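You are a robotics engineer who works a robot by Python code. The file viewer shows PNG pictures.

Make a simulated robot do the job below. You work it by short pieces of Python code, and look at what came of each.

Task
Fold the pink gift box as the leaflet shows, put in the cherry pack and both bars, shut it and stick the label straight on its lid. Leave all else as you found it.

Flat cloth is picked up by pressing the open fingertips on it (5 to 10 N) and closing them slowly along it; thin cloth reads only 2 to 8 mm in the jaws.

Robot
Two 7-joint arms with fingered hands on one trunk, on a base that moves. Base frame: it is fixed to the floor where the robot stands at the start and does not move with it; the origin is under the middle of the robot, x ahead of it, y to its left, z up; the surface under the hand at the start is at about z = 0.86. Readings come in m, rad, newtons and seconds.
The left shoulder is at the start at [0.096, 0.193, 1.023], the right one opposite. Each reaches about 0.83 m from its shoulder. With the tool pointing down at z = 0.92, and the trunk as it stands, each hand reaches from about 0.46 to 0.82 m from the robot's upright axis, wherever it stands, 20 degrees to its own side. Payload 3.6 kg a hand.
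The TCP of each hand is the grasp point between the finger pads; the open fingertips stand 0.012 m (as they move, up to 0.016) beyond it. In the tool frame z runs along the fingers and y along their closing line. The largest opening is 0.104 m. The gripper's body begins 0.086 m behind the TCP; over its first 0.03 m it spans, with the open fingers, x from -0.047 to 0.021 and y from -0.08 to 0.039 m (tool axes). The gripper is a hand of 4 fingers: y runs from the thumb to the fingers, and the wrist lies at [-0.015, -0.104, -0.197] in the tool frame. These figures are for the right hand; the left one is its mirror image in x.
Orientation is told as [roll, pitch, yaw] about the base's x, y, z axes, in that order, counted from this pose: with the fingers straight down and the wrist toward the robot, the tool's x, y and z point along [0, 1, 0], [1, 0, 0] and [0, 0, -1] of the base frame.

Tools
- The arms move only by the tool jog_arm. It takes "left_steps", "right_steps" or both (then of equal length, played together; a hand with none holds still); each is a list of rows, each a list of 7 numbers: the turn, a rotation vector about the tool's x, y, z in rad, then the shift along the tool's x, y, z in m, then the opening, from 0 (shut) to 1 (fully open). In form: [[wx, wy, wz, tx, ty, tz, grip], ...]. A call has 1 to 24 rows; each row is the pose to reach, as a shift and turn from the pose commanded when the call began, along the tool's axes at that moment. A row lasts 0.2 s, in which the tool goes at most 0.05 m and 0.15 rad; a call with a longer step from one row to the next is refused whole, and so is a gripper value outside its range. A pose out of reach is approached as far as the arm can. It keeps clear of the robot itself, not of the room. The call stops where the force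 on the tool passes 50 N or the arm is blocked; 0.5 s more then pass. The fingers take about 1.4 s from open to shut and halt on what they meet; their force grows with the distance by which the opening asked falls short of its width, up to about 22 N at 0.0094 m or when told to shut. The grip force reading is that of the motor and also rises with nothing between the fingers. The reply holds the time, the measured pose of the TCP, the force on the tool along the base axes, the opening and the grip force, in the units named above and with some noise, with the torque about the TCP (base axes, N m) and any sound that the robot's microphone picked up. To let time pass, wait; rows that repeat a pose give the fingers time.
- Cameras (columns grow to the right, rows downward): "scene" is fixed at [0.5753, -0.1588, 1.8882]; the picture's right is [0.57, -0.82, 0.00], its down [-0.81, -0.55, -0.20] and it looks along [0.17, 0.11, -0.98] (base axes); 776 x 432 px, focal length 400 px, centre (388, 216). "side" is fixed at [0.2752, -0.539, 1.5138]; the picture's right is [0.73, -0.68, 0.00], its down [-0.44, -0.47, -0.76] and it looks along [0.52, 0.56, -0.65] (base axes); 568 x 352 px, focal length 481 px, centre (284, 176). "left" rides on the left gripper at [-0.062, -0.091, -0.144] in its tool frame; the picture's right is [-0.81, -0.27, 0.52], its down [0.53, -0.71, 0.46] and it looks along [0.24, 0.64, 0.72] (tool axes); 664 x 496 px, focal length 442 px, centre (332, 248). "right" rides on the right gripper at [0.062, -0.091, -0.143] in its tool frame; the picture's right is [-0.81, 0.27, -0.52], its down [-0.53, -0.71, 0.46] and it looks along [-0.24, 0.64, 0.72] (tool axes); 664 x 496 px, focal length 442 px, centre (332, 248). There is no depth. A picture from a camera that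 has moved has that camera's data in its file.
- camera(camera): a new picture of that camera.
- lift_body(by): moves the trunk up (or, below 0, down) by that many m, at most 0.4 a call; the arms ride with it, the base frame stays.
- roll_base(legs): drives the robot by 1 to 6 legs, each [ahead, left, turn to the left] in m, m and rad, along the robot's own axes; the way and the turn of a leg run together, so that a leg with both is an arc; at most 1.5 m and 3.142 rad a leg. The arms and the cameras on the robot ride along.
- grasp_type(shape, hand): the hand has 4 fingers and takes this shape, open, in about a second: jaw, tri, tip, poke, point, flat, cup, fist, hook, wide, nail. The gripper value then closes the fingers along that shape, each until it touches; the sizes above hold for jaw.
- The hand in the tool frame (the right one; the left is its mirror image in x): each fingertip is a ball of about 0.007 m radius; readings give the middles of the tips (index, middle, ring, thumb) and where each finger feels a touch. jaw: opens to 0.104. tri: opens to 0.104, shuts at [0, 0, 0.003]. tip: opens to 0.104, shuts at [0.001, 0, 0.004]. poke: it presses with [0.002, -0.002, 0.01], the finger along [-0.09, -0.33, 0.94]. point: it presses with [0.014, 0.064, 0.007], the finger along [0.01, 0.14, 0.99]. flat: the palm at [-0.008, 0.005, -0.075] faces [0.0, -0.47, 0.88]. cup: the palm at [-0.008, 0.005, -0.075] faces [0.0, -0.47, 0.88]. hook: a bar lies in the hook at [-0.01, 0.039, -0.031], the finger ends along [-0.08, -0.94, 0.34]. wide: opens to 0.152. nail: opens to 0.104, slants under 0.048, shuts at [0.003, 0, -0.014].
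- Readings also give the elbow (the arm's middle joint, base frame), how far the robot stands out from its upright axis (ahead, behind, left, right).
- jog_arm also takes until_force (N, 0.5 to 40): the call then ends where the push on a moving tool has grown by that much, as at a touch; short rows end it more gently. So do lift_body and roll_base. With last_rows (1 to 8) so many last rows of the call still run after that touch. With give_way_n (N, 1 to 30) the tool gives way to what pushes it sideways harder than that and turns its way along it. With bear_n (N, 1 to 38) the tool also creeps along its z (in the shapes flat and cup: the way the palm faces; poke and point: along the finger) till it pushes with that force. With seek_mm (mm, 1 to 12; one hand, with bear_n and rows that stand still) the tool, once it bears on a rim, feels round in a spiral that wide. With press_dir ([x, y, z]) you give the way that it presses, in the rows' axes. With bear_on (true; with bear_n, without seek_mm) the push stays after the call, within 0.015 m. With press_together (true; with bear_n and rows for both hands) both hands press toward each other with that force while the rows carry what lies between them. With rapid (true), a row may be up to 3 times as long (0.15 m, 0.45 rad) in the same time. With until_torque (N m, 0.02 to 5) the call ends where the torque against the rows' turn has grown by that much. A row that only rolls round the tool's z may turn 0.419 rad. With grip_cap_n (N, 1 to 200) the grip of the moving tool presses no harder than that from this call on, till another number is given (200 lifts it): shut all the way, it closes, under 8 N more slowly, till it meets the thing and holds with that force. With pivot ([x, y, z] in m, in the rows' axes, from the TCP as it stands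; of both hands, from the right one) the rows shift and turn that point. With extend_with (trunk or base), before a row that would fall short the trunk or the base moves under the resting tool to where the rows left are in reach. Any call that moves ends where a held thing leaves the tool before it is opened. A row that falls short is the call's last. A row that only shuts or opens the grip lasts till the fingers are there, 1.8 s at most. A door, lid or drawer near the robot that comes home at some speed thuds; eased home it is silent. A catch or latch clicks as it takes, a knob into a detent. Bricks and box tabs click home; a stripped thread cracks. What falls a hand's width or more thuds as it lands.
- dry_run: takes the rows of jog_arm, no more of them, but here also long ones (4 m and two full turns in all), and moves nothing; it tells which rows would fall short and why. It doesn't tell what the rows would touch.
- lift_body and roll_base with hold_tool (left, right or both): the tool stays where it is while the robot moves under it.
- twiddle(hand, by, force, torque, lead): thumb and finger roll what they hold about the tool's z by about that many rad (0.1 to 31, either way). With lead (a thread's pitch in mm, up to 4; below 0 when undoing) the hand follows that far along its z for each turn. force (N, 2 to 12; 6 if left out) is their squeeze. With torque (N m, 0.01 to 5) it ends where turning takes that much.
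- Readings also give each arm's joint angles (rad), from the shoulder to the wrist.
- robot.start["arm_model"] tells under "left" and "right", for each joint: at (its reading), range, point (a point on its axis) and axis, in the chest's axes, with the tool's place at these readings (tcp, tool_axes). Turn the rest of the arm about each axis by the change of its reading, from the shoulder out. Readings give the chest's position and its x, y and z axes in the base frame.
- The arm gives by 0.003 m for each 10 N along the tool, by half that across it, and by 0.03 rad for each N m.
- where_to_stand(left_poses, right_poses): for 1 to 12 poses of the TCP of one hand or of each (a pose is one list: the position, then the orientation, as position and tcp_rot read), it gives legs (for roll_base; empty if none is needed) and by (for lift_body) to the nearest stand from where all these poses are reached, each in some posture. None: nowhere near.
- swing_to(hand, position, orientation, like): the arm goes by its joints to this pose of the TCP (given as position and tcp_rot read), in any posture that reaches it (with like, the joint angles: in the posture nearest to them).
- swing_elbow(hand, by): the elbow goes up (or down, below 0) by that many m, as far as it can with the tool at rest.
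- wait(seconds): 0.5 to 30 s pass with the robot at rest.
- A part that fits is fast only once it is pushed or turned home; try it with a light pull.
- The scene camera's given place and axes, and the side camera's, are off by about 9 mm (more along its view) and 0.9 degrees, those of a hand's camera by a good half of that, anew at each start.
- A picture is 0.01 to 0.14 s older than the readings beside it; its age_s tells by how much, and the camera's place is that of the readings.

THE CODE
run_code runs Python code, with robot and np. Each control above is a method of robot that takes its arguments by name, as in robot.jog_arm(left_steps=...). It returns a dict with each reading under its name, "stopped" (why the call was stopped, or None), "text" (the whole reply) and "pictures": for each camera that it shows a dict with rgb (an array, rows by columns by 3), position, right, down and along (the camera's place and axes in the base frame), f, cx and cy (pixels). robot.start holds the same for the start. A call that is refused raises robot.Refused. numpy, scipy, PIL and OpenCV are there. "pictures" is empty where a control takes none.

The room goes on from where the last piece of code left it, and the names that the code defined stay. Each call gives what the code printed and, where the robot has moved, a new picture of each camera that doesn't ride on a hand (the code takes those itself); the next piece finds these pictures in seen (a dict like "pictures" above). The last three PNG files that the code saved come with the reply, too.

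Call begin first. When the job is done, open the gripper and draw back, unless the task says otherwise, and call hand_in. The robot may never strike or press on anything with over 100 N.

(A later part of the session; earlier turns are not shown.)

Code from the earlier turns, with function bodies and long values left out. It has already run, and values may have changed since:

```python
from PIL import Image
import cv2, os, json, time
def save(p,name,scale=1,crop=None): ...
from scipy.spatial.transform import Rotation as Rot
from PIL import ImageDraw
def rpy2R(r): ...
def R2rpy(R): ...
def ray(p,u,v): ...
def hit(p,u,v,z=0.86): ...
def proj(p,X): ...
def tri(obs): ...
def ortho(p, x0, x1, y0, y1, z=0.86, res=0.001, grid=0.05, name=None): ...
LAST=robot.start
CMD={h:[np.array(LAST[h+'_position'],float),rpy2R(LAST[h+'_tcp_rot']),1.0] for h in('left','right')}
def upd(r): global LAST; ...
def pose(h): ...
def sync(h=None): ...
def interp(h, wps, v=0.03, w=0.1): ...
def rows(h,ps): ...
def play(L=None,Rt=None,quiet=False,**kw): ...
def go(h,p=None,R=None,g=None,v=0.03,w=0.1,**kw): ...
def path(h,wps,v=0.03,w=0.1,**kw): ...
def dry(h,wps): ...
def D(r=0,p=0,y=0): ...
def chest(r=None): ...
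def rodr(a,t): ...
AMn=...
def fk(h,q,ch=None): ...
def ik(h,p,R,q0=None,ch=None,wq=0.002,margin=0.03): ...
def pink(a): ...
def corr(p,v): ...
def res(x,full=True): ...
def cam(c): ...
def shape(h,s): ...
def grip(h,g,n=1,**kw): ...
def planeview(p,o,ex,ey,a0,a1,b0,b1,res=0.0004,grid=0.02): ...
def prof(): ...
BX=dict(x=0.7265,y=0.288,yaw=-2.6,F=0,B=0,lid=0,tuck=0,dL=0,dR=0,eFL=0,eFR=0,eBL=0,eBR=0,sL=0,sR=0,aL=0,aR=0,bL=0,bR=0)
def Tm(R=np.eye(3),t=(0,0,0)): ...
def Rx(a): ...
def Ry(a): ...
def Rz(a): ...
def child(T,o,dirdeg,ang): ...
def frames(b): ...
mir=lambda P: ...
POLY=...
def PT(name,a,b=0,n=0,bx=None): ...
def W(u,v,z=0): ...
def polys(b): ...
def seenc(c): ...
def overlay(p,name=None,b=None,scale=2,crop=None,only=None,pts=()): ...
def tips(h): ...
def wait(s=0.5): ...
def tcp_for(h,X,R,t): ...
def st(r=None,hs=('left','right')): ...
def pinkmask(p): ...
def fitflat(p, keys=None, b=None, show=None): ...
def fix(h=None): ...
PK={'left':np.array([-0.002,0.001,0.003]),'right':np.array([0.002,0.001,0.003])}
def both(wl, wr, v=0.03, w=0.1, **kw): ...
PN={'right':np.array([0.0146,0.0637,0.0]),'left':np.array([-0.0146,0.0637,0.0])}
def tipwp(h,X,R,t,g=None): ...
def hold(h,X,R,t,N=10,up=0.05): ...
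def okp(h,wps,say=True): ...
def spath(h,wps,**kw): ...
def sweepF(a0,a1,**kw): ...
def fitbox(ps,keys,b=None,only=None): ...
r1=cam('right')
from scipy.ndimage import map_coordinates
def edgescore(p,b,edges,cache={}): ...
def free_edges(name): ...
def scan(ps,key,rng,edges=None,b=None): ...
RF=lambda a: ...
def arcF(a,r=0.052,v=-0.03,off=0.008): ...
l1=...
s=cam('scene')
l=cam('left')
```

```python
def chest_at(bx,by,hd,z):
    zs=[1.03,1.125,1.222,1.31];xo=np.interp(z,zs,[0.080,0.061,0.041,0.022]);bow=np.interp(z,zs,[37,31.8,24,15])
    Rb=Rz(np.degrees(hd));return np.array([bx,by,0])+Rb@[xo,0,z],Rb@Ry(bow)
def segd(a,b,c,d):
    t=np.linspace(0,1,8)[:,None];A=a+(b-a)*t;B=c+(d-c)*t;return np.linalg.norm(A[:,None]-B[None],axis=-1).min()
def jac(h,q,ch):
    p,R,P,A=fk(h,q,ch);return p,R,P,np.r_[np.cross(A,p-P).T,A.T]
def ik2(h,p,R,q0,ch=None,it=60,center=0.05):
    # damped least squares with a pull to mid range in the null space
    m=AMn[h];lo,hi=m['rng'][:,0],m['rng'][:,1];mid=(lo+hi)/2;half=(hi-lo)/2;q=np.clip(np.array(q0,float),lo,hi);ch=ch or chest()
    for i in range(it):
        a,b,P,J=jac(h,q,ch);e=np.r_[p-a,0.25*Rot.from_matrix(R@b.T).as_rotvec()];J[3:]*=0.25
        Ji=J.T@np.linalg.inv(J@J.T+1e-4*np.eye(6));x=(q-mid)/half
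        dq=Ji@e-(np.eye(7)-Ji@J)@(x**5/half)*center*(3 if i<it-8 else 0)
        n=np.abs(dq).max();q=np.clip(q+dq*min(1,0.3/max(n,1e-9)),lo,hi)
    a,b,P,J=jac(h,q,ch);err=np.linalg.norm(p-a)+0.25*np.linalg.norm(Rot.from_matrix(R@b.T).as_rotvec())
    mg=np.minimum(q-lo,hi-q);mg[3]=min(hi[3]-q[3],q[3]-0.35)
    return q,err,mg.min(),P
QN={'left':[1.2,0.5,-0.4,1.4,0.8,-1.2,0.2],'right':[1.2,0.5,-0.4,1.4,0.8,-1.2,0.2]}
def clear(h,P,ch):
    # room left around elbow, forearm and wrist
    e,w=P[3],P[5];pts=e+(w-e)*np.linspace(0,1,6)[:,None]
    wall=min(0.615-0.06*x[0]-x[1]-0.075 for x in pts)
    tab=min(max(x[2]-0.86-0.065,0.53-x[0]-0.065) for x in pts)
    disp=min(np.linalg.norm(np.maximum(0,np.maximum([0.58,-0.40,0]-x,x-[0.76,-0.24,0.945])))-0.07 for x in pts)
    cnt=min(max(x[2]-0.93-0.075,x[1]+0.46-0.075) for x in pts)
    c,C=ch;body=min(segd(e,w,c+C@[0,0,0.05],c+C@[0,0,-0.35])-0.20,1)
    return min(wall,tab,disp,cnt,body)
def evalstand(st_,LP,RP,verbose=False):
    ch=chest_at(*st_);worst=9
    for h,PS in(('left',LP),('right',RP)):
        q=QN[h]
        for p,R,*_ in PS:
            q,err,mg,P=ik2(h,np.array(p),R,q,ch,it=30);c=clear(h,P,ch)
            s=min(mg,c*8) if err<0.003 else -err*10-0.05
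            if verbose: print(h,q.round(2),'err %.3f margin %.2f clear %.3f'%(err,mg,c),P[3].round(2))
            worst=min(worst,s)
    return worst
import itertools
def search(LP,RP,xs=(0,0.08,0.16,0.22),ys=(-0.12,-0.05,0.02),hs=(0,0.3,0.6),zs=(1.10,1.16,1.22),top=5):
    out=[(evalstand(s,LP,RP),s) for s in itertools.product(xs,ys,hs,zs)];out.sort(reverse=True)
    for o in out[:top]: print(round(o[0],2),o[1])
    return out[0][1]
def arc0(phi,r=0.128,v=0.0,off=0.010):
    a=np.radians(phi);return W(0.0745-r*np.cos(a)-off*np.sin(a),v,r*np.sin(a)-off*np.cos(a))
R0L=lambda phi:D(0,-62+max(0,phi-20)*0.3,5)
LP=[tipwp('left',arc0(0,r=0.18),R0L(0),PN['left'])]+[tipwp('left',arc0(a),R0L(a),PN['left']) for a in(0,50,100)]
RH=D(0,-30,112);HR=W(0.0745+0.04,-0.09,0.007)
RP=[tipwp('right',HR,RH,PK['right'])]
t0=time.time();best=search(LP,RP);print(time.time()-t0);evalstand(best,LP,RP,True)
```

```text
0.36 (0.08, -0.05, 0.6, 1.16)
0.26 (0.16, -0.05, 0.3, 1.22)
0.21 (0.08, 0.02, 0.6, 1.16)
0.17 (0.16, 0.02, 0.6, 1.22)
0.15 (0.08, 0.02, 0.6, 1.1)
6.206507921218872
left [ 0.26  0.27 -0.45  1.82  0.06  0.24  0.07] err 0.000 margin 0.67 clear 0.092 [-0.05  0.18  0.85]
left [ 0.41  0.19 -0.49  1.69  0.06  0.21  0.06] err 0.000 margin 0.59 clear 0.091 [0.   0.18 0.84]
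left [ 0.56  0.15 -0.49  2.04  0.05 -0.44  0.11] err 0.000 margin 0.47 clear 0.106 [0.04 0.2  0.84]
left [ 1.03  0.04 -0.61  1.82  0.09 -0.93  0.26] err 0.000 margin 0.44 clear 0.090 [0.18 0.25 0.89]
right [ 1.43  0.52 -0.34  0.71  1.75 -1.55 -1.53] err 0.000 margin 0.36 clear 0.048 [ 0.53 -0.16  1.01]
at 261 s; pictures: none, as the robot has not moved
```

```python
def chain(name,pts,rs,step=7.):
    out=[]
    for i in range(len(pts)-1):
        a,b=np.array(pts[i],float),np.array(pts[i+1],float);n=max(1,int(np.linalg.norm(b-a)/step))
        for t in np.arange(n)/n: out.append((name+str(i),a+(b-a)*t,rs[i]+(rs[i+1]-rs[i])*t))
    out.append((name+'T',np.array(pts[-1],float),rs[-1]));return out
def handmodel(h,s,g=1.0):
    S=[]
    for x in(-31,-13,4): S+=chain('palm',[(x,-50,-122),(x,-25,-110),(x,0,-97),(x,20,-85)],[17,17,17,14],12)
    S+=[('flange',np.array([-15,-60,-139.]),34),('flange',np.array([-15,-80,-165.]),36),('wrist',np.array([-15,-104,-197.]),56),('cam',np.array([62,-91,-143.]),20),('cam',np.array([64,-100,-155.]),20),('cam',np.array([35,-82,-155.]),10)]
    cur=lambda x,dz=0:[(x,28,-77+dz),(x,31,-32+dz),(x,3,-32+dz),(x+2,-6,-52+dz)]
    I=lambda gs,P:tuple(np.interp(g,gs,[p[k] for p in P]) for k in(0,1))
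    if s=='point': F=[[(9,28,-77),(12,54,-35),(13.5,63,-10),(14,64.5,0)],cur(-11),cur(-27,-5)];Th=[(5,-28,-92),(13,-18,-47),(17,10,-19),(18,31,-26)]
    elif s=='poke': F=[[(7,28,-77),(5,16,-31),(3,6,-8),(2,1,3)],cur(-11),cur(-27,-5)];Th=[(5,-30,-92),(8,-42,-52),(7,-23,-23),(6,-3,-41)]
    elif s=='flat': F=[[(7,28,-77),(9,68,-47),(11,88,-33),(12,96,-25)],[(-11,28,-77),(-11,72,-46),(-11,95,-29),(-11,106,-20)],[(-28,28,-79),(-30,68,-48),(-32,88,-32),(-33,97,-24)]];Th=[(8,-25,-95),(25,8,-72),(36,42,-55),(43,57,-47)]
    elif s=='wide': F=[[(x,28,-77),(x,70,-50),(x,80,-25),(x,82,-14+dz)] for x,dz in((6,0),(-11,0),(-28,-3))];Th=[(3,-30,-92),(2,-45,-55),(1,-67,-26),(0,-84,-15)]
    elif s in('jaw','tip'):
        gs=[0,0.2,0.5,1];ty=7+52*g
        pip=I(gs,[(18,-30),(35,-29),(45,-30),(52,-36)]);dip=I(gs,[(11,-5),(27,-5),(42,-5),(57,-8)]);pm=I(gs,[(31,-32),(43,-33),(53,-38),(63,-45)]);dm=I(gs,[(15,-8),(29,-9),(44,-10),(63,-14)])
        F=[[(6,28,-77),(6,*pip),(6,*dip),(6 if s=='jaw' else 1.5,ty,4)]]+([[(-11,28,-77),(-11,*pm),(-11,*dm),(-11,ty,4)],[(-28,28,-80),(-28,pip[0],pip[1]-3),(-28,dip[0],dip[1]-3),(-28,ty,0.5)]] if s=='jaw' else [cur(-11),cur(-27,-5)])
        Th=[(3,-30,-92),(2,*I(gs,[(-29,-50),(-38,-50),(-44,-52),(-43,-52)])),(1,*I(gs,[(-17,-14),(-31,-15),(-45,-15),(-55,-16)])),(0,-ty-0.5,2.5)]
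    elif s=='nail':
        gs=[0,0.1,0.42];ty=7+52*g
        F=[[(6,28,-77),(4,*I(gs,[(42,-32),(46,-33),(57,-40)])),(3,ty+16,-15),(2,ty,-14.5)],cur(-11),cur(-27,-5)];Th=[(3,-30,-92),(2,-46,-54),(2,-ty-24,-18),(2,-ty,-15)]
    for n,f in zip(('idx','mid','ring'),F): S+=chain(n,f,[9,8.5,7.5,7])
    S+=chain('th',Th,[15,12,8.5,7.5])
    N=[x[0] for x in S];C=np.array([x[1] for x in S])/1000;Rr=np.array([x[2] for x in S])/1000
    if h=='left': C[:,0]*=-1
    return N,C,Rr
def polydist(Q,P):
    # Q n x 3 in the panel's frame
    P=np.array(P,float);A=P;B=np.roll(P,-1,0);d=B-A
    t=np.clip(((Q[:,None,:2]-A)*d).sum(-1)/(d*d).sum(-1),0,1);e=np.linalg.norm(Q[:,None,:2]-(A+t[...,None]*d),axis=-1).min(1)
    cr=d[:,0]*(Q[:,None,1]-A[:,1])-d[:,1]*(Q[:,None,0]-A[:,0]);ins=(cr>=0).all(1)|(cr<=0).all(1)
    return np.hypot(np.where(ins,0,e),Q[:,2])
def tabx(y): return 0.522+0.046*y
def clr(h,s,p,R,T=None,g=1.0,lim=0.006,other=None):
    N,C,Rr=handmodel(h,s,g);X=np.array(p)+C@R.T;out={}
    T=T if T is not None and 'floor' in T else frames(T or BX)
    ds={k:polydist((X-T[k][:3,3])@T[k][:3,:3],POLY[k])-Rr-0.0013 for k in POLY}
    ds['table']=np.hypot(np.maximum(0,X[:,2]-0.860),np.maximum(0,tabx(X[:,1])-X[:,0]))-Rr
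    ds['WALL']=0.603-0.04*X[:,0]-X[:,1]-Rr
    if other is not None:
        N2,C2,R2=handmodel(*other[:2],other[4] if len(other)>4 else 1.0);X2=np.array(other[2])+C2@other[3].T
        ds['other']=(np.linalg.norm(X[:,None]-X2[None],axis=-1)-R2).min(1)-Rr-0.01
    for k,d in ds.items():
        for i in np.where(d<lim)[0]:
            n=N[i] if N[i][-1]=='T' or N[i][-1]=='2' else N[i].rstrip('0123')
            n='idxT' if n=='idx2' else n
            out[k+':'+n]=min(out.get(k+':'+n,99),round(d[i]*1000))
    return out
def frames0(phi):
    # back wall flat on the table, floor swung up by phi
    Tf=frames(dict(BX,B=0));Tb=frames(dict(BX,B=phi));M=Tf['B']@np.linalg.inv(Tb['B']);return {k:M@v for k,v in Tb.items()}
for yaw,pit in((112,-30),(112,-20),(105,-25),(120,-25)):
    RH=D(0,pit,yaw);pH=tcp_for('right',HR,RH,PK['right'])
    print(yaw,pit,[ (phi,{k:v for k,v in clr('right','poke',pH,RH,frames0(phi)).items() if 'idxT' not in k}) for phi in(60,90,100,108)])
RH=D(0,-25,112);pH=tcp_for('right',HR,RH,PK['right'])
for phi in(0,10,30,60,100):
    p,R,_=tipwp('left',arc0(phi,r=0.136 if phi<15 else 0.128),R0L(phi),PN['left']);print(phi,clr('left','point',p,R,frames0(phi),other=('right','poke',pH,RH)))
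```

```text
112 -30 [(60, {}), (90, {}), (100, {'bR:cam': 4}), (108, {'floor:palmT': 2, 'floor:idx': 1, 'eFR:flange': -8, 'sR:palmT': 2, 'sR:idx': 5, 'bR:cam': -9})]
112 -20 [(60, {}), (90, {}), (100, {'eFR:flange': -16, 'bR:cam': -7}), (108, {'floor:palm2': 0, 'floor:palmT': -4, 'floor:idx': -4, 'F:palm': 5, 'eFR:palm': -7, 'eFR:flange': -32, 'sR:palm': 4, 'sR:palm2': -1, 'sR:palmT': 3, 'bR:cam': -20})]
105 -25 [(60, {}), (90, {'bR:cam': -2}), (100, {'eFR:flange': -6, 'bR:cam': -20}), (108, {'floor:palm2': 4, 'floor:palmT': -4, 'floor:idx': -3, 'eFR:palm': 4, 'eFR:flange': -14, 'sR:palm': 2, 'sR:palm2': -2, 'sR:palmT': -2, 'bR:wrist': 1, 'bR:cam': -8})]
120 -25 [(60, {}), (90, {}), (100, {'eFR:flange': 0}), (108, {'floor:palmT': 1, 'floor:idx': 0, 'eFR:palm': 0, 'eFR:flange': -19, 'sR:palmT': 3, 'bR:cam': 5})]
0 {'floor:idx': -2, 'floor:idxT': -3, 'F:idx': -2, 'F:idxT': -2, 'table:idxT': -7}
10 {'floor:idx': 1, 'floor:idxT': -1, 'F:idx': 1, 'F:idxT': -1}
30 {'floor:idx': 4, 'floor:idxT': 1, 'F:idx': 5}
60 {'floor:idxT': 1}
100 {'floor:idxT': 1}
at 261 s; pictures: none, as the robot has not moved
```

```python
go('left',CMD['left'][0]+[0,0.0,0.06],quiet=True);fix()
go('left',[0.62,0.30,1.08],D(0,-20,-30),quiet=True)
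spath('right',[([0.44,0.12,0.99],D(0,-40,20)),([0.55,0.02,1.03],D(0,-30,30)),([0.62,-0.20,1.08],D(0,-30,30))])
spath('left',[([0.56,0.12,1.08],D(0,-25,-25))])
def drive_to(x,y,hd,**kw):
    bx,by,bh=LAST['robot x, y, heading'];d=Rz(-np.degrees(bh+(hd-bh)/2))@[x-bx,y-by,0];t=hd-bh
    if abs(t)>1e-3: d=d*(t/2)/np.sin(t/2)
    r=upd(robot.roll_base(legs=[[float(d[0]),float(d[1]),float(t)]],**kw));s=r['stopped'];fix();st();print(s,LAST['robot x, y, heading'],LAST['stands out'],chest()[0]);return r
drive_to(0.09,-0.05,0.55);
```

```text
R p [ 0.616  -0.2024  1.0782] rpy [ -0.2 -30.1  30. ] F [-0.1, 0.1, -0.2] w 0.0959 gf 0.1 elb [ 0.26 -0.4   1.01]
L p [0.5601 0.1181 1.0786] rpy [  0.1 -25.1 -25. ] F [0.2, -0.3, 0.3] w 0.0 gf 0.1 elb [0.29 0.36 0.99]
L p [0.5297 0.3132 1.0783] rpy [  0.  -25.    3.2] F [0.2, 0.0, -0.2] w 0.0 gf 0.0 elb [0.18 0.39 1.  ]
R p [0.7297 0.0576 1.0786] rpy [ -0.2 -30.1  58.3] F [-0.3, 0.1, 0.8] w 0.0959 gf 0.1 elb [ 0.51 -0.29  1.01]
    ['left_mean force: [-0.15, 0.19, 0.15]', 'right_mean force: [0.04, -0.02, 0.15]']
None [0.09, -0.0516, 0.544] [0.657, 0.263, 0.408, 0.493] [ 0.1402 -0.0229  1.1619]
at 273 s; pictures: scene, side
```

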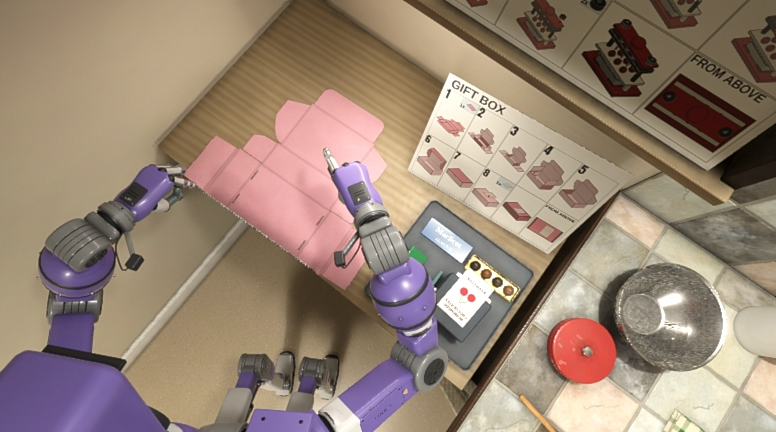

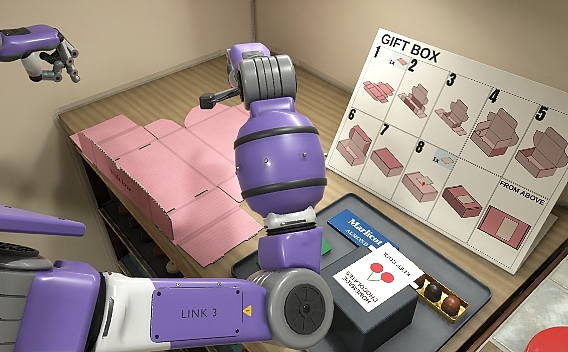

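```python
shape('left','jaw');shape('right','poke')
R=D(0,-14,0);P=PT('F',0.045,0.008,0)
print(clr('left','jaw',P,R,g=0.4))
spath('left',[(P+[0,0,0.08],R,0.4),(P,R,0.4)])
grip('left',0,1,grip_cap_n=8);print(LAST['left_fingertips'])
go('left',P+[-0.022,0,0],D(0,-14,-3),v=0.006)
grip('left',0.4,3,quiet=True)
go('left',CMD['left'][0]+[-0.02,0,0.08],quiet=True)
s=cam('scene');BX.update(x=0.571,yaw=-2.5);BX.update(fitflat(s,['lid','tuck','dL','eBL','bR','sR']));print(BX['x'],BX['y'],BX['yaw'])
overlay(s,'a.png',scale=4,crop=(150,60,420,330));overlay(cam('left'),'b.png',scale=1.5);
```

```text
{}
L p [0.5215 0.2006 0.9059] rpy [  0.1 -13.8  -0.1] F [0.0, 0.5, 0.7] w 0.0419 gf 0.2 elb [0.16 0.34 0.92]
L p [0.5216 0.2006 0.9061] rpy [ -0.1 -13.8  -0.1] F [-0.2, -0.3, 0.6] w 0.0007 gf 8.0 elb [0.16 0.34 0.92]
    ['left_mean force: [-0.17, -0.11, -0.06]', 'left_touch: [[-0.0064, -0.0013, 0.0031], [0.0106, -0.0001, 0.0029], -, [0.0008, -0.0041, 0.004]]', 'right_mean force: [-0.05, 0.0, -0.01]']
[[-0.0066, 0.005, 0.0035], [0.011, 0.0049, 0.0041], [0.0274, 0.0065, 0.0], [0.0002, -0.0089, 0.0017]]
L p [0.498  0.2005 0.9068] rpy [  0.2 -14.   -3. ] F [-0.3, -0.1, 0.4] w 0.0 gf 8.1 elb [0.13 0.35 0.93]
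    ['left_touch: [[-0.0071, 0.0, 0.0028], [0.0116, -0.0015, 0.0022], -, [-0.0002, -0.0038, 0.0034]]']
0.5686 0.2071 0.15
at 285 s; pictures: scene, side, a.png, b.png
```

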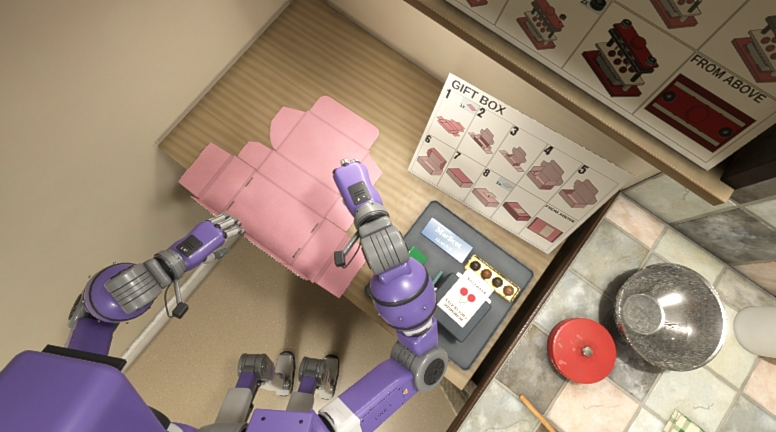

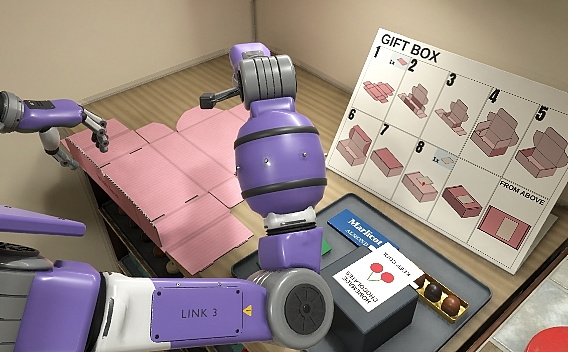

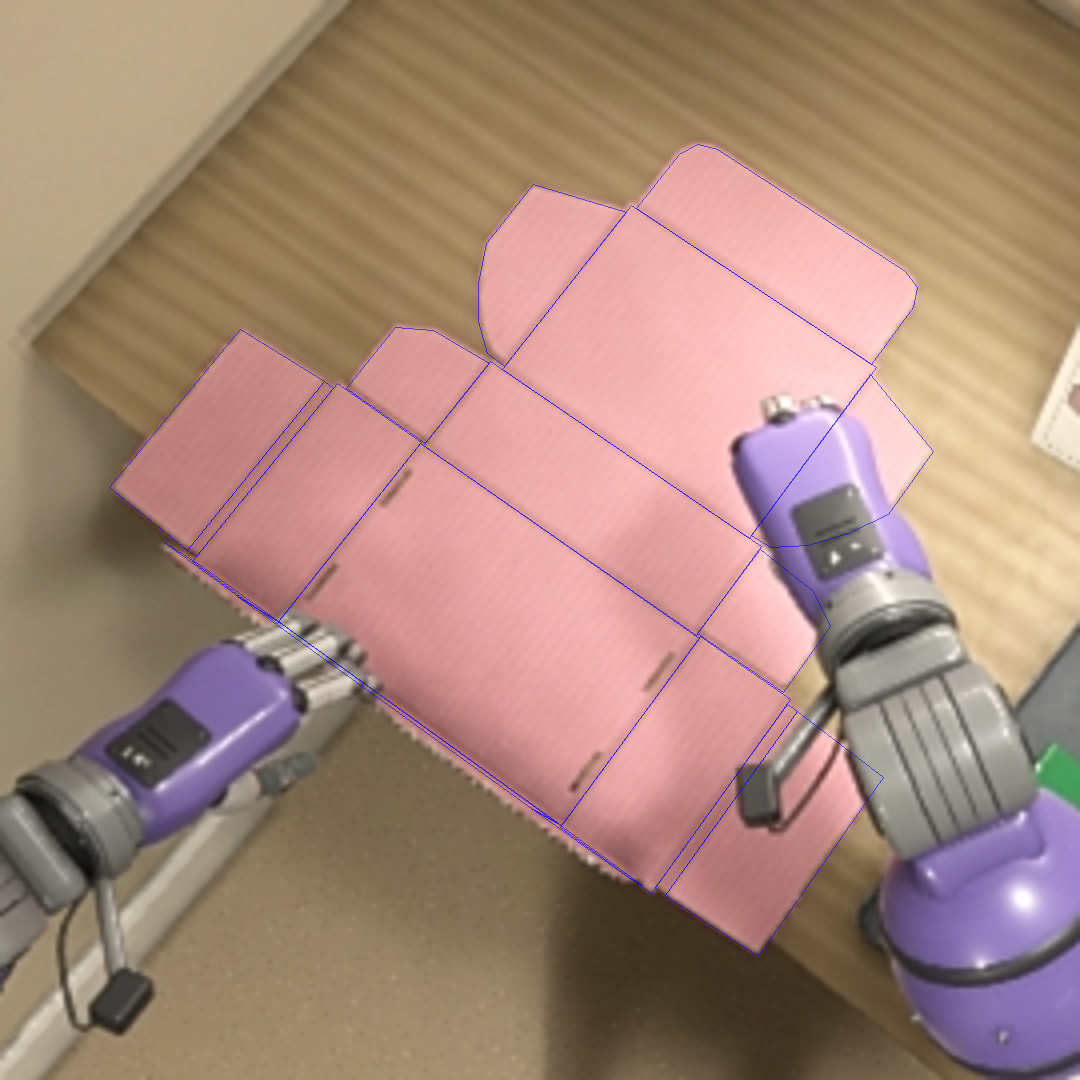

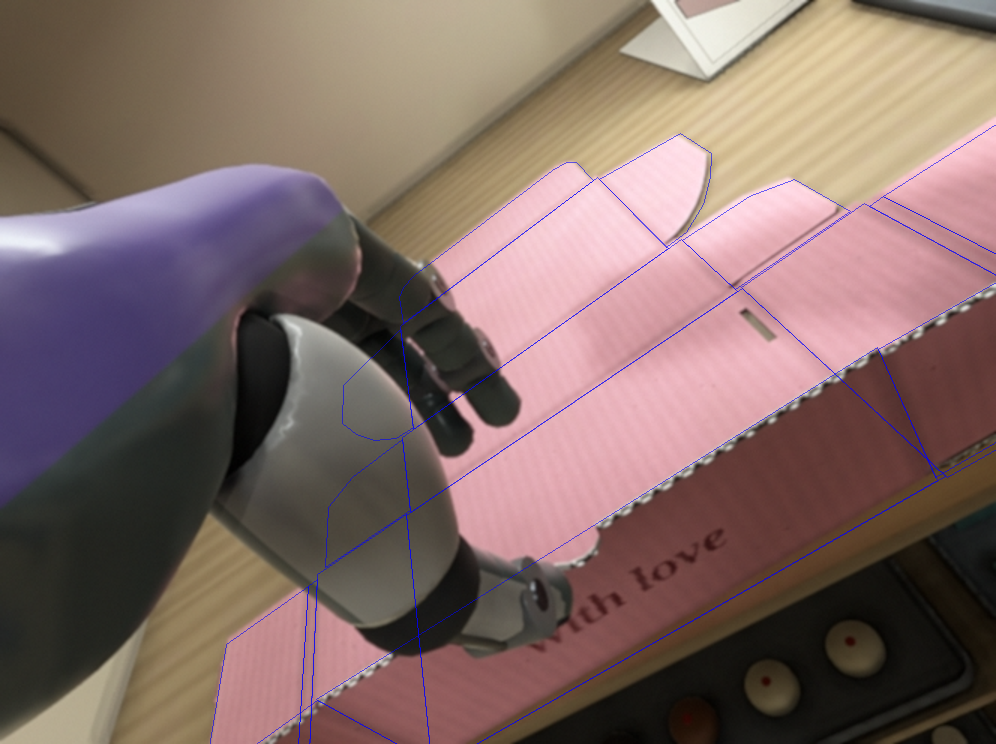

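```python
BX['F']=92
RH=D(0,-33,112);HR=W(0.0745+0.038,-0.088,0.007)
pH=tcp_for('right',HR,RH,PK['right'])
print([(phi,{k:v for k,v in clr('right','poke',pH,RH,frames0(phi)).items() if 'idxT' not in k}) for phi in(0,90,100,105)])
print(okp('right',[(pH+[0,0,0.05],RH),(pH-[0,0,0.01],RH)]))
go('left',[0.46,0.22,1.0],D(0,-35,5),quiet=True);shape('left','point')
wl=[tipwp('left',arc0(0,r=0.19)+[0,0,0.09],D(0,-55,5),PN['left']),tipwp('left',arc0(0,r=0.19)+[0,0,-0.018],R0L(0),PN['left']),tipwp('left',arc0(0,r=0.13)+[0,0,-0.018],R0L(0),PN['left'])]
print(okp('left',wl+[tipwp('left',arc0(a),R0L(a),PN['left']) for a in(10,30,50,75,100)]))
for p,R,_ in wl: print(clr('left','point',p,R))
```

```text
[(0, {'eBR:th2': 6}), (90, {'eBR:th2': 6}), (100, {'eBR:th2': 6, 'bR:cam': 5}), (105, {'eBR:th2': 6, 'eFR:flange': 5, 'bR:cam': -3})]
True
!! off by [ 0.0084 -0.0088 -0.0046]
L p [0.4684 0.2112 0.9954] rpy [  0.2 -27.2   1.8] F [-0.4, 0.1, -0.2] w 0.041 gf 0.1 elb [0.12 0.36 0.93]
    ['left hand out of reach, approached as far as the arm can: row 3 (row 3: joint 4 at its end (1 is at the shoulder); short by 0.004 m and 0.052 rad)']
DRY left hand would fall short: row 1, 2 (row 1: joint 4 at its end (1 is at the shoulder); short by 0.117 m and 0.489 rad; another posture of the arm reaches the last pose; with extend_with the robot looks for a place from which the rows are in reach)
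False
{}
{}
{}
at 287 s; pictures: scene, side
```

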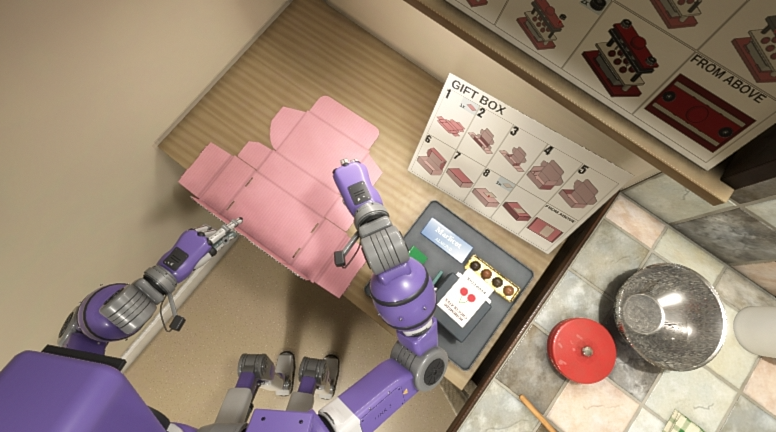

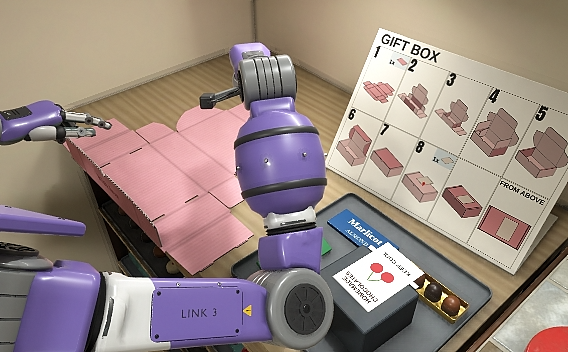

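```python
fix()
R0L=lambda phi:D(0,-62+max(0,phi-20)*0.3,-5)
wl=[tipwp('left',[0.53,0.30,1.0],D(0,-35,-20),PN['left']),tipwp('left',[0.465,0.29,0.95],D(0,-50,-25),PN['left']),tipwp('left',[0.46,0.25,0.87],D(0,-60,-15),PN['left']),tipwp('left',arc0(0,r=0.18)+[0,0,-0.018],R0L(0),PN['left']),tipwp('left',arc0(0,r=0.13)+[0,0,-0.018],R0L(0),PN['left'])]
print(okp('left',wl+[tipwp('left',arc0(a),R0L(a),PN['left']) for a in(10,30,50,75,100)]))
def chk(h,s,wps,T=None,other=None,lim=0.006,ign=()):
    worst={}
    for p,R,g in interp(h,wps,0.008,0.05):
        for k,v in clr(h,s,p,R,T,g,lim,other).items():
            if not any(i in k for i in ign): worst[k]=min(worst.get(k,99),v)
    return worst
print(chk('left','point',wl))
hold('right',HR,RH,PK['right'],N=25)
spath('left',wl)
save(np.hstack([cam('left')['rgb'],cam('right')['rgb']]),'a.png',1.3)
```

```text
True
{}
R p [0.6852 0.1166 0.8717] rpy [  0.1 -32.9 111.8] F [-0.6, 0.8, 1.6] w 0.0002 gf 0.0 elb [ 0.51 -0.18  0.97]
    ['right_touch: [[0.0017, -0.0022, 0.0087], -, -, -]', "stopped in row 6 (right hand): the force on the tool changed by as much as was asked; the commanded pose now lies on the row's line, as far along as the tool got"]
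R p [0.6854 0.1161 0.8701] rpy [ -0.2 -33.3 112. ] F [1.5, -1.9, 12.7] w 0.0002 gf 0.0 elb [ 0.51 -0.18  0.97]
    ['right_touch: [[0.004, 0.0033, 0.0099], -, -, -]']
L p [0.4835 0.2263 0.7801] rpy [  0.2 -62.1  -5.1] F [0.1, -0.2, -0.5] w 0.0963 gf 0.1 elb [0.   0.15 0.84]
    ['right_touch: [[0.0027, -0.0001, 0.0083], -, -, -]']
at 298 s; pictures: scene, side, a.png
```

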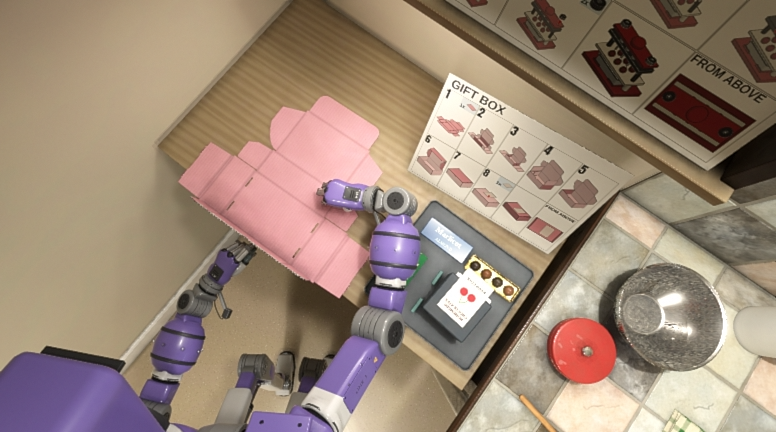

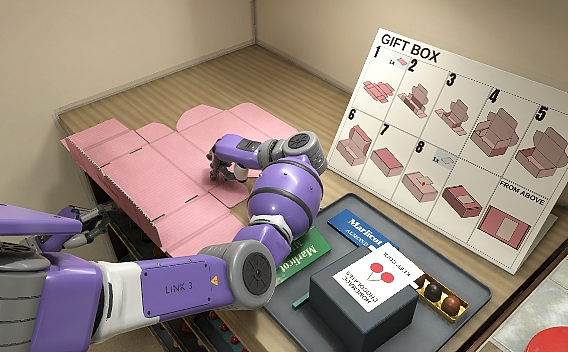

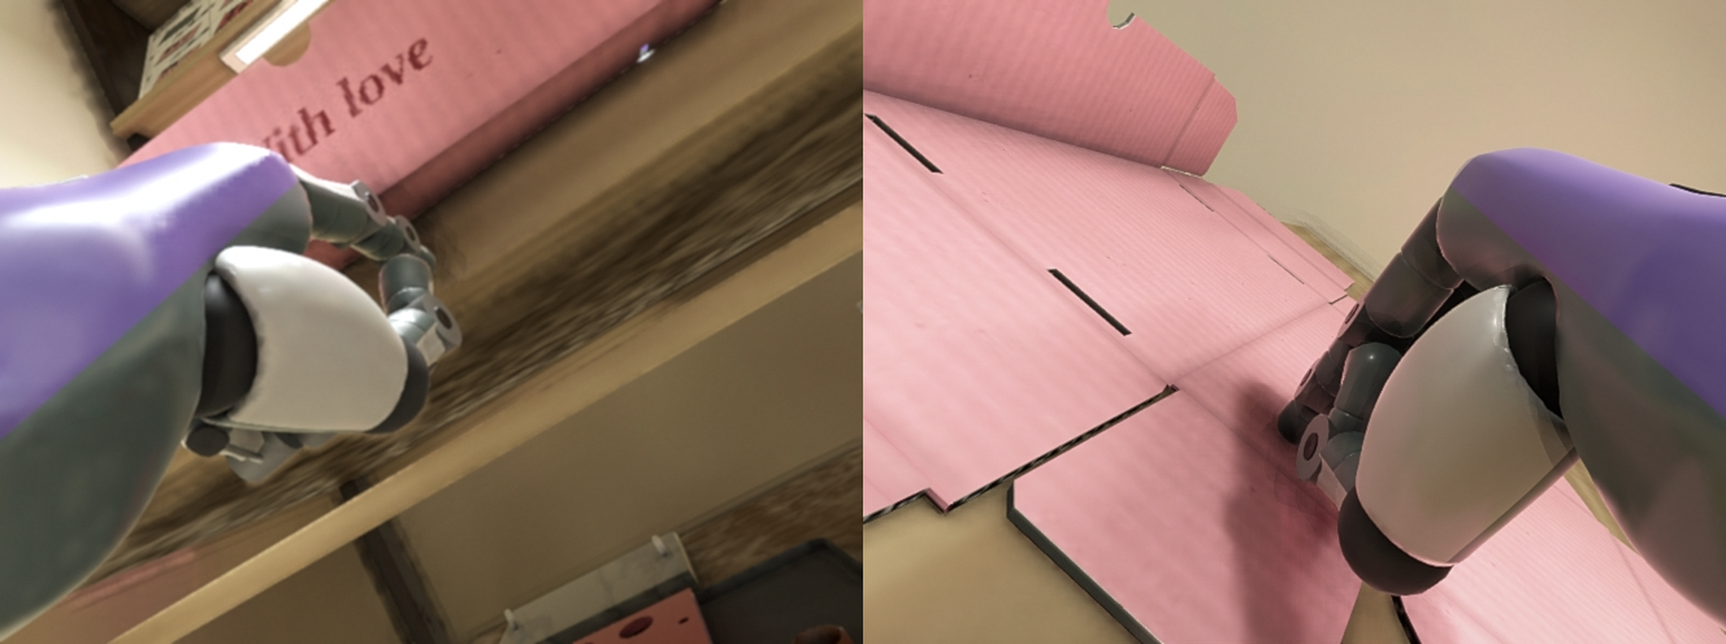

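```python
def armspheres(h,q,ch=None):
    _,_,P,A=fk(h,q,ch);e,w=P[3],P[5];f=P[4]
    S=[(P[1]+(e-P[1])*t,0.06) for t in(0.5,0.75)]+[(e,0.065),((e+f)/2,0.05)]+[(f+(w-f)*t,r) for t,r in((0,0.05),(0.2,0.06),(0.4,0.062),(0.6,0.056),(0.8,0.045))]
    return np.array([s[0] for s in S]),np.array([s[1] for s in S])
def armclr(h,q=None,T=None,ch=None):
    X,Rr=armspheres(h,LAST[h+'_joint angles'] if q is None else q,ch);T=T if T is not None and 'floor' in T else frames(T or BX)
    d={k:(polydist((X-T[k][:3,3])@T[k][:3,:3],POLY[k])-Rr).min() for k in POLY}
    d['disp']=(np.linalg.norm(np.maximum(0,np.maximum([0.58,-0.38,0]-X,X-[0.76,-0.235,0.945])),axis=1)-Rr).min()
    k=min(d,key=d.get);return k,round(d[k]*1000)
s=cam('scene');im=overlay(s,None,scale=3,crop=(250,120,500,420));d=ImageDraw.Draw(im)
for X,r_ in zip(*armspheres('right',LAST['right_joint angles'])):
    c=(proj(s,X)-[250,120])*3;rr_=3*s['f']*r_/((X-s['position'])@s['along']);d.ellipse([c[0]-rr_,c[1]-rr_,c[0]+rr_,c[1]+rr_],outline=(255,255,0))
im.save('a.png')
print([(phi,armclr('right',T=frames0(phi))) for phi in(0,30,50,70,90,100)])
p,R=pose('right');q=np.array(LAST['right_joint angles'])
for k in range(8):
    _,_,P,J=jac('right',q,chest());n=np.linalg.svd(J)[2][-1];n*=np.sign(fk('right',q+n*0.01)[2][3][2]-P[3][2])
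    q=ik2('right',p,R,q+0.35*n,center=0)[0];print(q.round(2),fk('right',q)[2][3].round(2),[armclr('right',q,frames0(phi))[1] for phi in(30,50,70,90,100)])
```

```text
[(0, ('disp', 27)), (30, ('disp', 27)), (50, ('disp', 27)), (70, ('bR', 14)), (90, ('bR', -5)), (100, ('bR', -10))]
[ 1.34  0.57 -0.54  0.95  1.98 -1.39 -1.48] [ 0.52 -0.2   0.99] [14, 14, 14, 6, 0]
[ 1.41  0.65 -0.77  0.95  2.18 -1.3  -1.53] [ 0.53 -0.21  1.01] [15, 15, 15, 14, 6]
[ 1.5   0.7  -1.02  0.95  2.39 -1.23 -1.6 ] [ 0.54 -0.22  1.03] [26, 26, 26, 19, 9]
[ 1.6   0.74 -1.26  0.95  2.59 -1.17 -1.67] [ 0.54 -0.22  1.05] [38, 38, 38, 22, 10]
[ 1.71  0.76 -1.51  0.95  2.79 -1.13 -1.76] [ 0.55 -0.22  1.07] [48, 48, 48, 24, 11]
[ 1.76  0.76 -1.6   0.95  2.86 -1.12 -1.8 ] [ 0.55 -0.22  1.07] [52, 52, 52, 25, 11]
[ 1.76  0.76 -1.6   0.95  2.86 -1.12 -1.8 ] [ 0.55 -0.22  1.07] [52, 52, 52, 25, 11]
[ 1.76  0.76 -1.6   0.95  2.86 -1.12 -1.8 ] [ 0.55 -0.22  1.07] [52, 52, 52, 25, 11]
at 298 s; pictures: a.png
```

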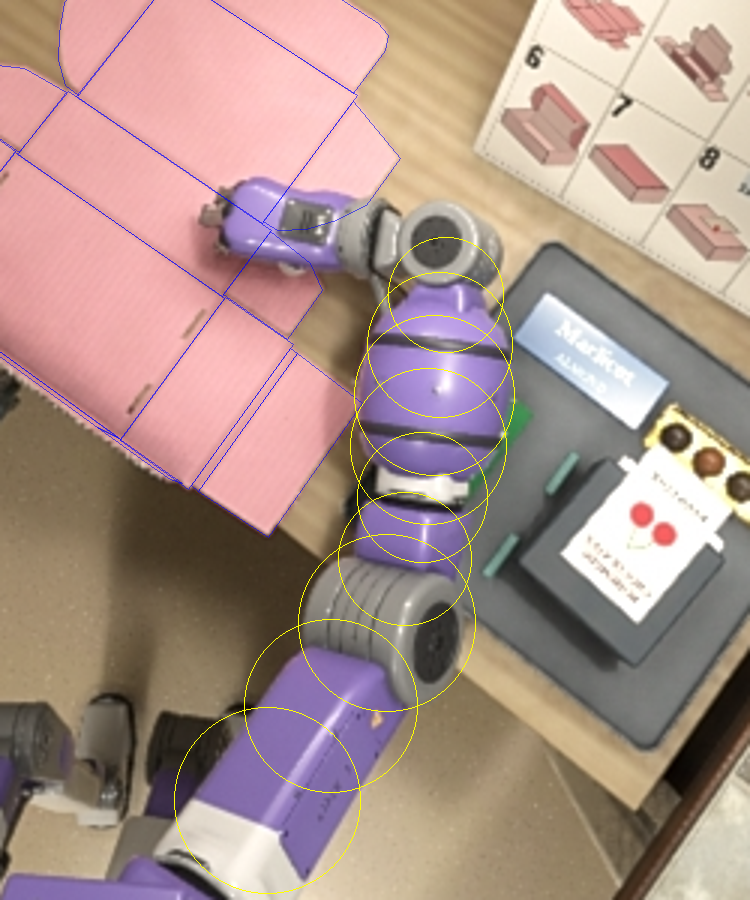

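```python
r=upd(robot.swing_elbow(hand='right',by=0.06));wait(0.7);st();print([(phi,armclr('right',T=frames0(phi))) for phi in(70,90,100)])
def sweep0(a0,a1,**kw):
    n=int(np.ceil(abs(a1-a0)/4));return path('left',[tipwp('left',arc0(a),R0L(a),PN['left']) for a in np.linspace(a0,a1,n+1)[1:]],**kw)
if LAST['right_mean force'][2]>8:
    for a0,a1 in((-6,20),(20,50)):
        sweep0(a0,a1,quiet=True);wait(0.7);st()
def overlayT(p,T,name,scale=2,crop=None):
    im=Image.fromarray(p['rgb'].astype(np.uint8));crop=crop or(0,0,im.width,im.height);im=im.crop(crop);im=im.resize((int(im.width*scale),int(im.height*scale)),Image.BICUBIC);d=ImageDraw.Draw(im,'RGBA')
    for k,P in POLY.items():
        P=(T[k]@np.c_[np.array(P),np.zeros(len(P)),np.ones(len(P))].T).T[:,:3]
        if ((P-p['position'])@p['along']).min()<0.02: continue
        uv=(proj(p,P)-crop[:2])*scale;d.line([tuple(x) for x in np.r_[uv,uv[:1]]],fill=(0,0,255,150),width=1)
    im.save(name)
overlayT(cam('scene'),frames0(50),'a.png',4,(150,60,420,330))
```

```text
L p [0.4834 0.2263 0.7801] rpy [  0.2 -62.1  -5.1] F [0.3, -0.2, 0.2] w 0.0963 gf 0.1 elb [0.   0.15 0.84]
R p [0.6835 0.1174 0.8685] rpy [ -0.1 -33.5 111.8] F [0.3, -0.7, 12.9] w 0.0002 gf 0.0 elb [ 0.54 -0.22  1.03]
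    ['left_mean force: [-0.04, -0.28, 0.2]', 'right_mean force: [0.21, 0.21, 11.97]', 'right_touch: [[0.0031, -0.0002, 0.0078], -, -, -]']
[(70, ('disp', 28)), (90, ('bR', 19)), (100, ('bR', 9))]
L p [0.4902 0.2267 0.8414] rpy [  0.2 -62.   -5.1] F [0.2, 0.7, -2.0] w 0.0963 gf 0.0 elb [-0.02  0.2   0.85]
R p [0.6841 0.1179 0.8696] rpy [ -0.2 -33.5 112. ] F [0.4, 0.4, 11.8] w 0.0002 gf 0.0 elb [ 0.54 -0.22  1.03]
    ['left_mean force: [-0.31, 0.11, -2.29]', 'left_touch: [[-0.0125, 0.068, -0.0154], -, -, -]', 'right_mean force: [-0.19, 1.5, 11.84]', 'right_touch: [[0.0021, -0.0034, 0.0064], -, -, -]']
L p [0.5146 0.2273 0.9028] rpy [  0.2 -53.1  -5.2] F [-1.4, 1.1, -1.6] w 0.0 gf 0.1 elb [0.03 0.38 0.94]
R p [0.6853 0.1168 0.8694] rpy [ -0.2 -33.4 111.8] F [2.4, -1.6, 10.3] w 0.0002 gf 0.1 elb [ 0.54 -0.22  1.03]
    ['left_mean force: [-0.8, 1.09, -1.85]', 'left_touch: [[-0.0103, 0.0693, 0.005], -, -, -]', 'right_mean force: [2.33, -1.27, 10.26]', 'right_touch: [[0.0023, 0.0011, 0.0084], -, -, -]']
at 305 s; pictures: scene, side, a.png
```

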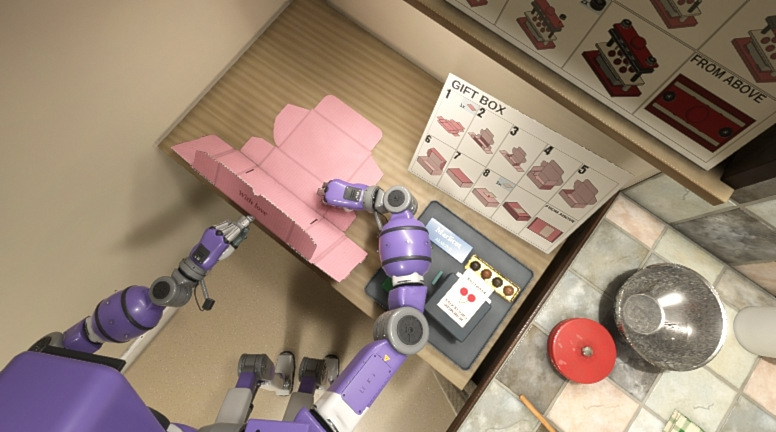

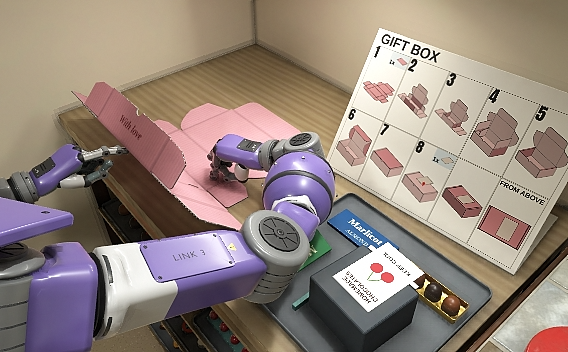

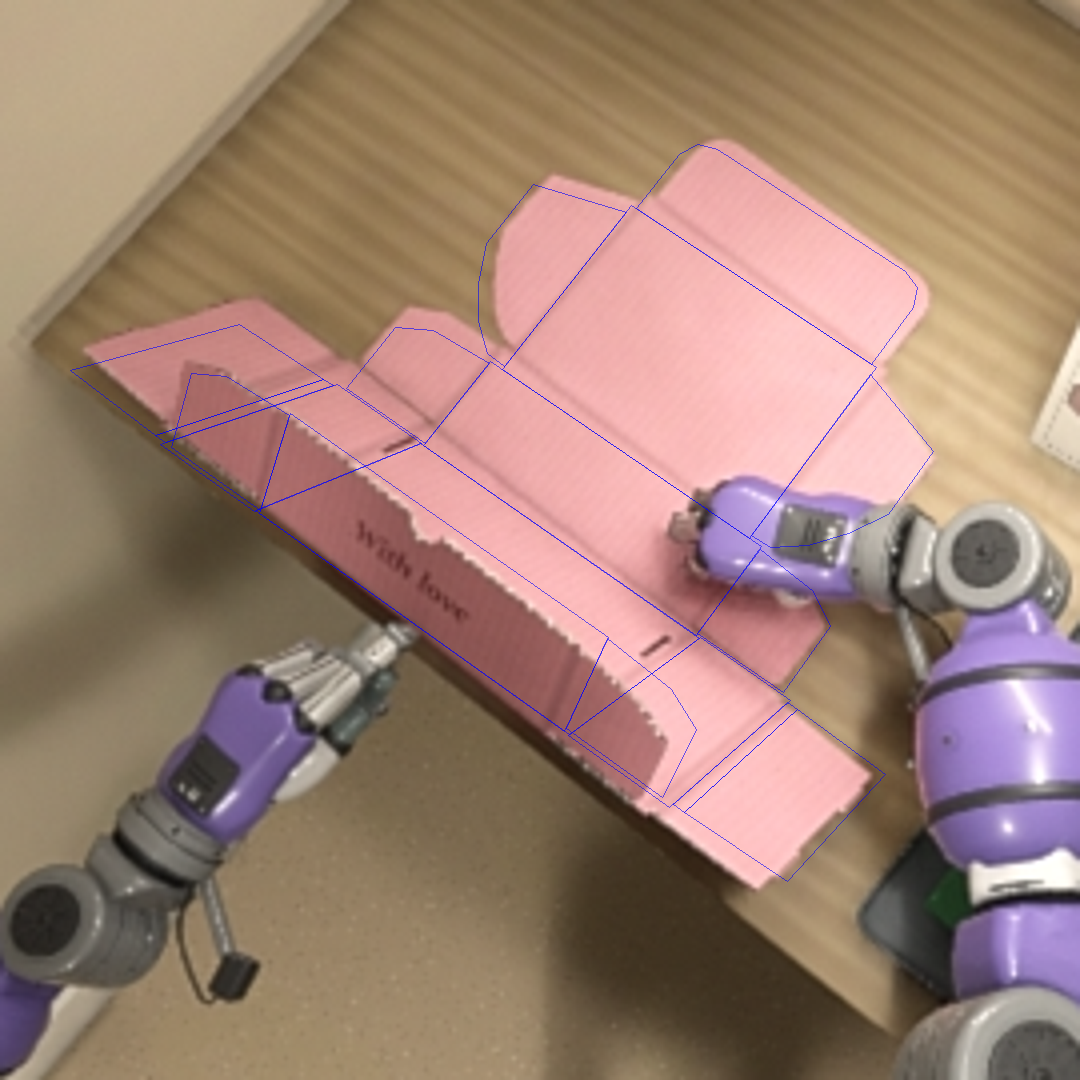

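```python
s=cam('scene');BX.update(fitflat(s,['tuck','dL','dR'],dict(BX,F=0)));print(BX['x'],BX['y'],BX['yaw'])
go('right',CMD['right'][0]-[0,0,0.002],quiet=True)
def arc0(phi,r=0.122,v=-0.07,off=0.010):
    a=np.radians(phi);return W(0.0745-r*np.cos(a)-off*np.sin(a),v,r*np.sin(a)-off*np.cos(a))
path('left',[tipwp('left',arc0(46),R0L(46),PN['left'])],v=0.008)
sweep0(46,75,quiet=True);wait(0.7);st()
s=cam('scene');BX.update(fitflat(s,['tuck','dL','dR'],dict(BX,F=0)));print(BX['x'],BX['y'],BX['yaw'])
overlayT(s,frames0(73),'a.png',4,(150,60,420,330))
```

```text
0.5752 0.2153 -2.95
L p [0.5171 0.1672 0.8917] rpy [ -0.3 -54.2  -4.8] F [-1.3, 0.7, -2.1] w 0.0 gf 0.1 elb [0.05 0.35 0.91]
    ['left_touch: [[-0.0112, 0.0691, 0.0047], -, -, -]', 'right_touch: [[0.002, 0.0011, 0.0072], -, -, -]']
L p [0.5595 0.1648 0.9346] rpy [  0.4 -45.6  -5.3] F [-1.7, -0.8, -1.1] w 0.0001 gf 0.0 elb [0.13 0.39 0.97]
R p [0.6863 0.117  0.868 ] rpy [ -0.2 -33.5 111.8] F [3.6, -0.6, 11.4] w 0.0002 gf 0.1 elb [ 0.54 -0.22  1.03]
    ['left_mean force: [-1.62, -0.22, -1.36]', 'left_touch: [[-0.0105, 0.0686, 0.0055], -, -, -]', 'right_mean force: [2.4, -0.52, 11.47]', 'right_touch: [[0.002, 0.0012, 0.0074], -, -, -]']
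0.5753 0.2151 -2.85
at 310 s; pictures: scene, side, a.png
```

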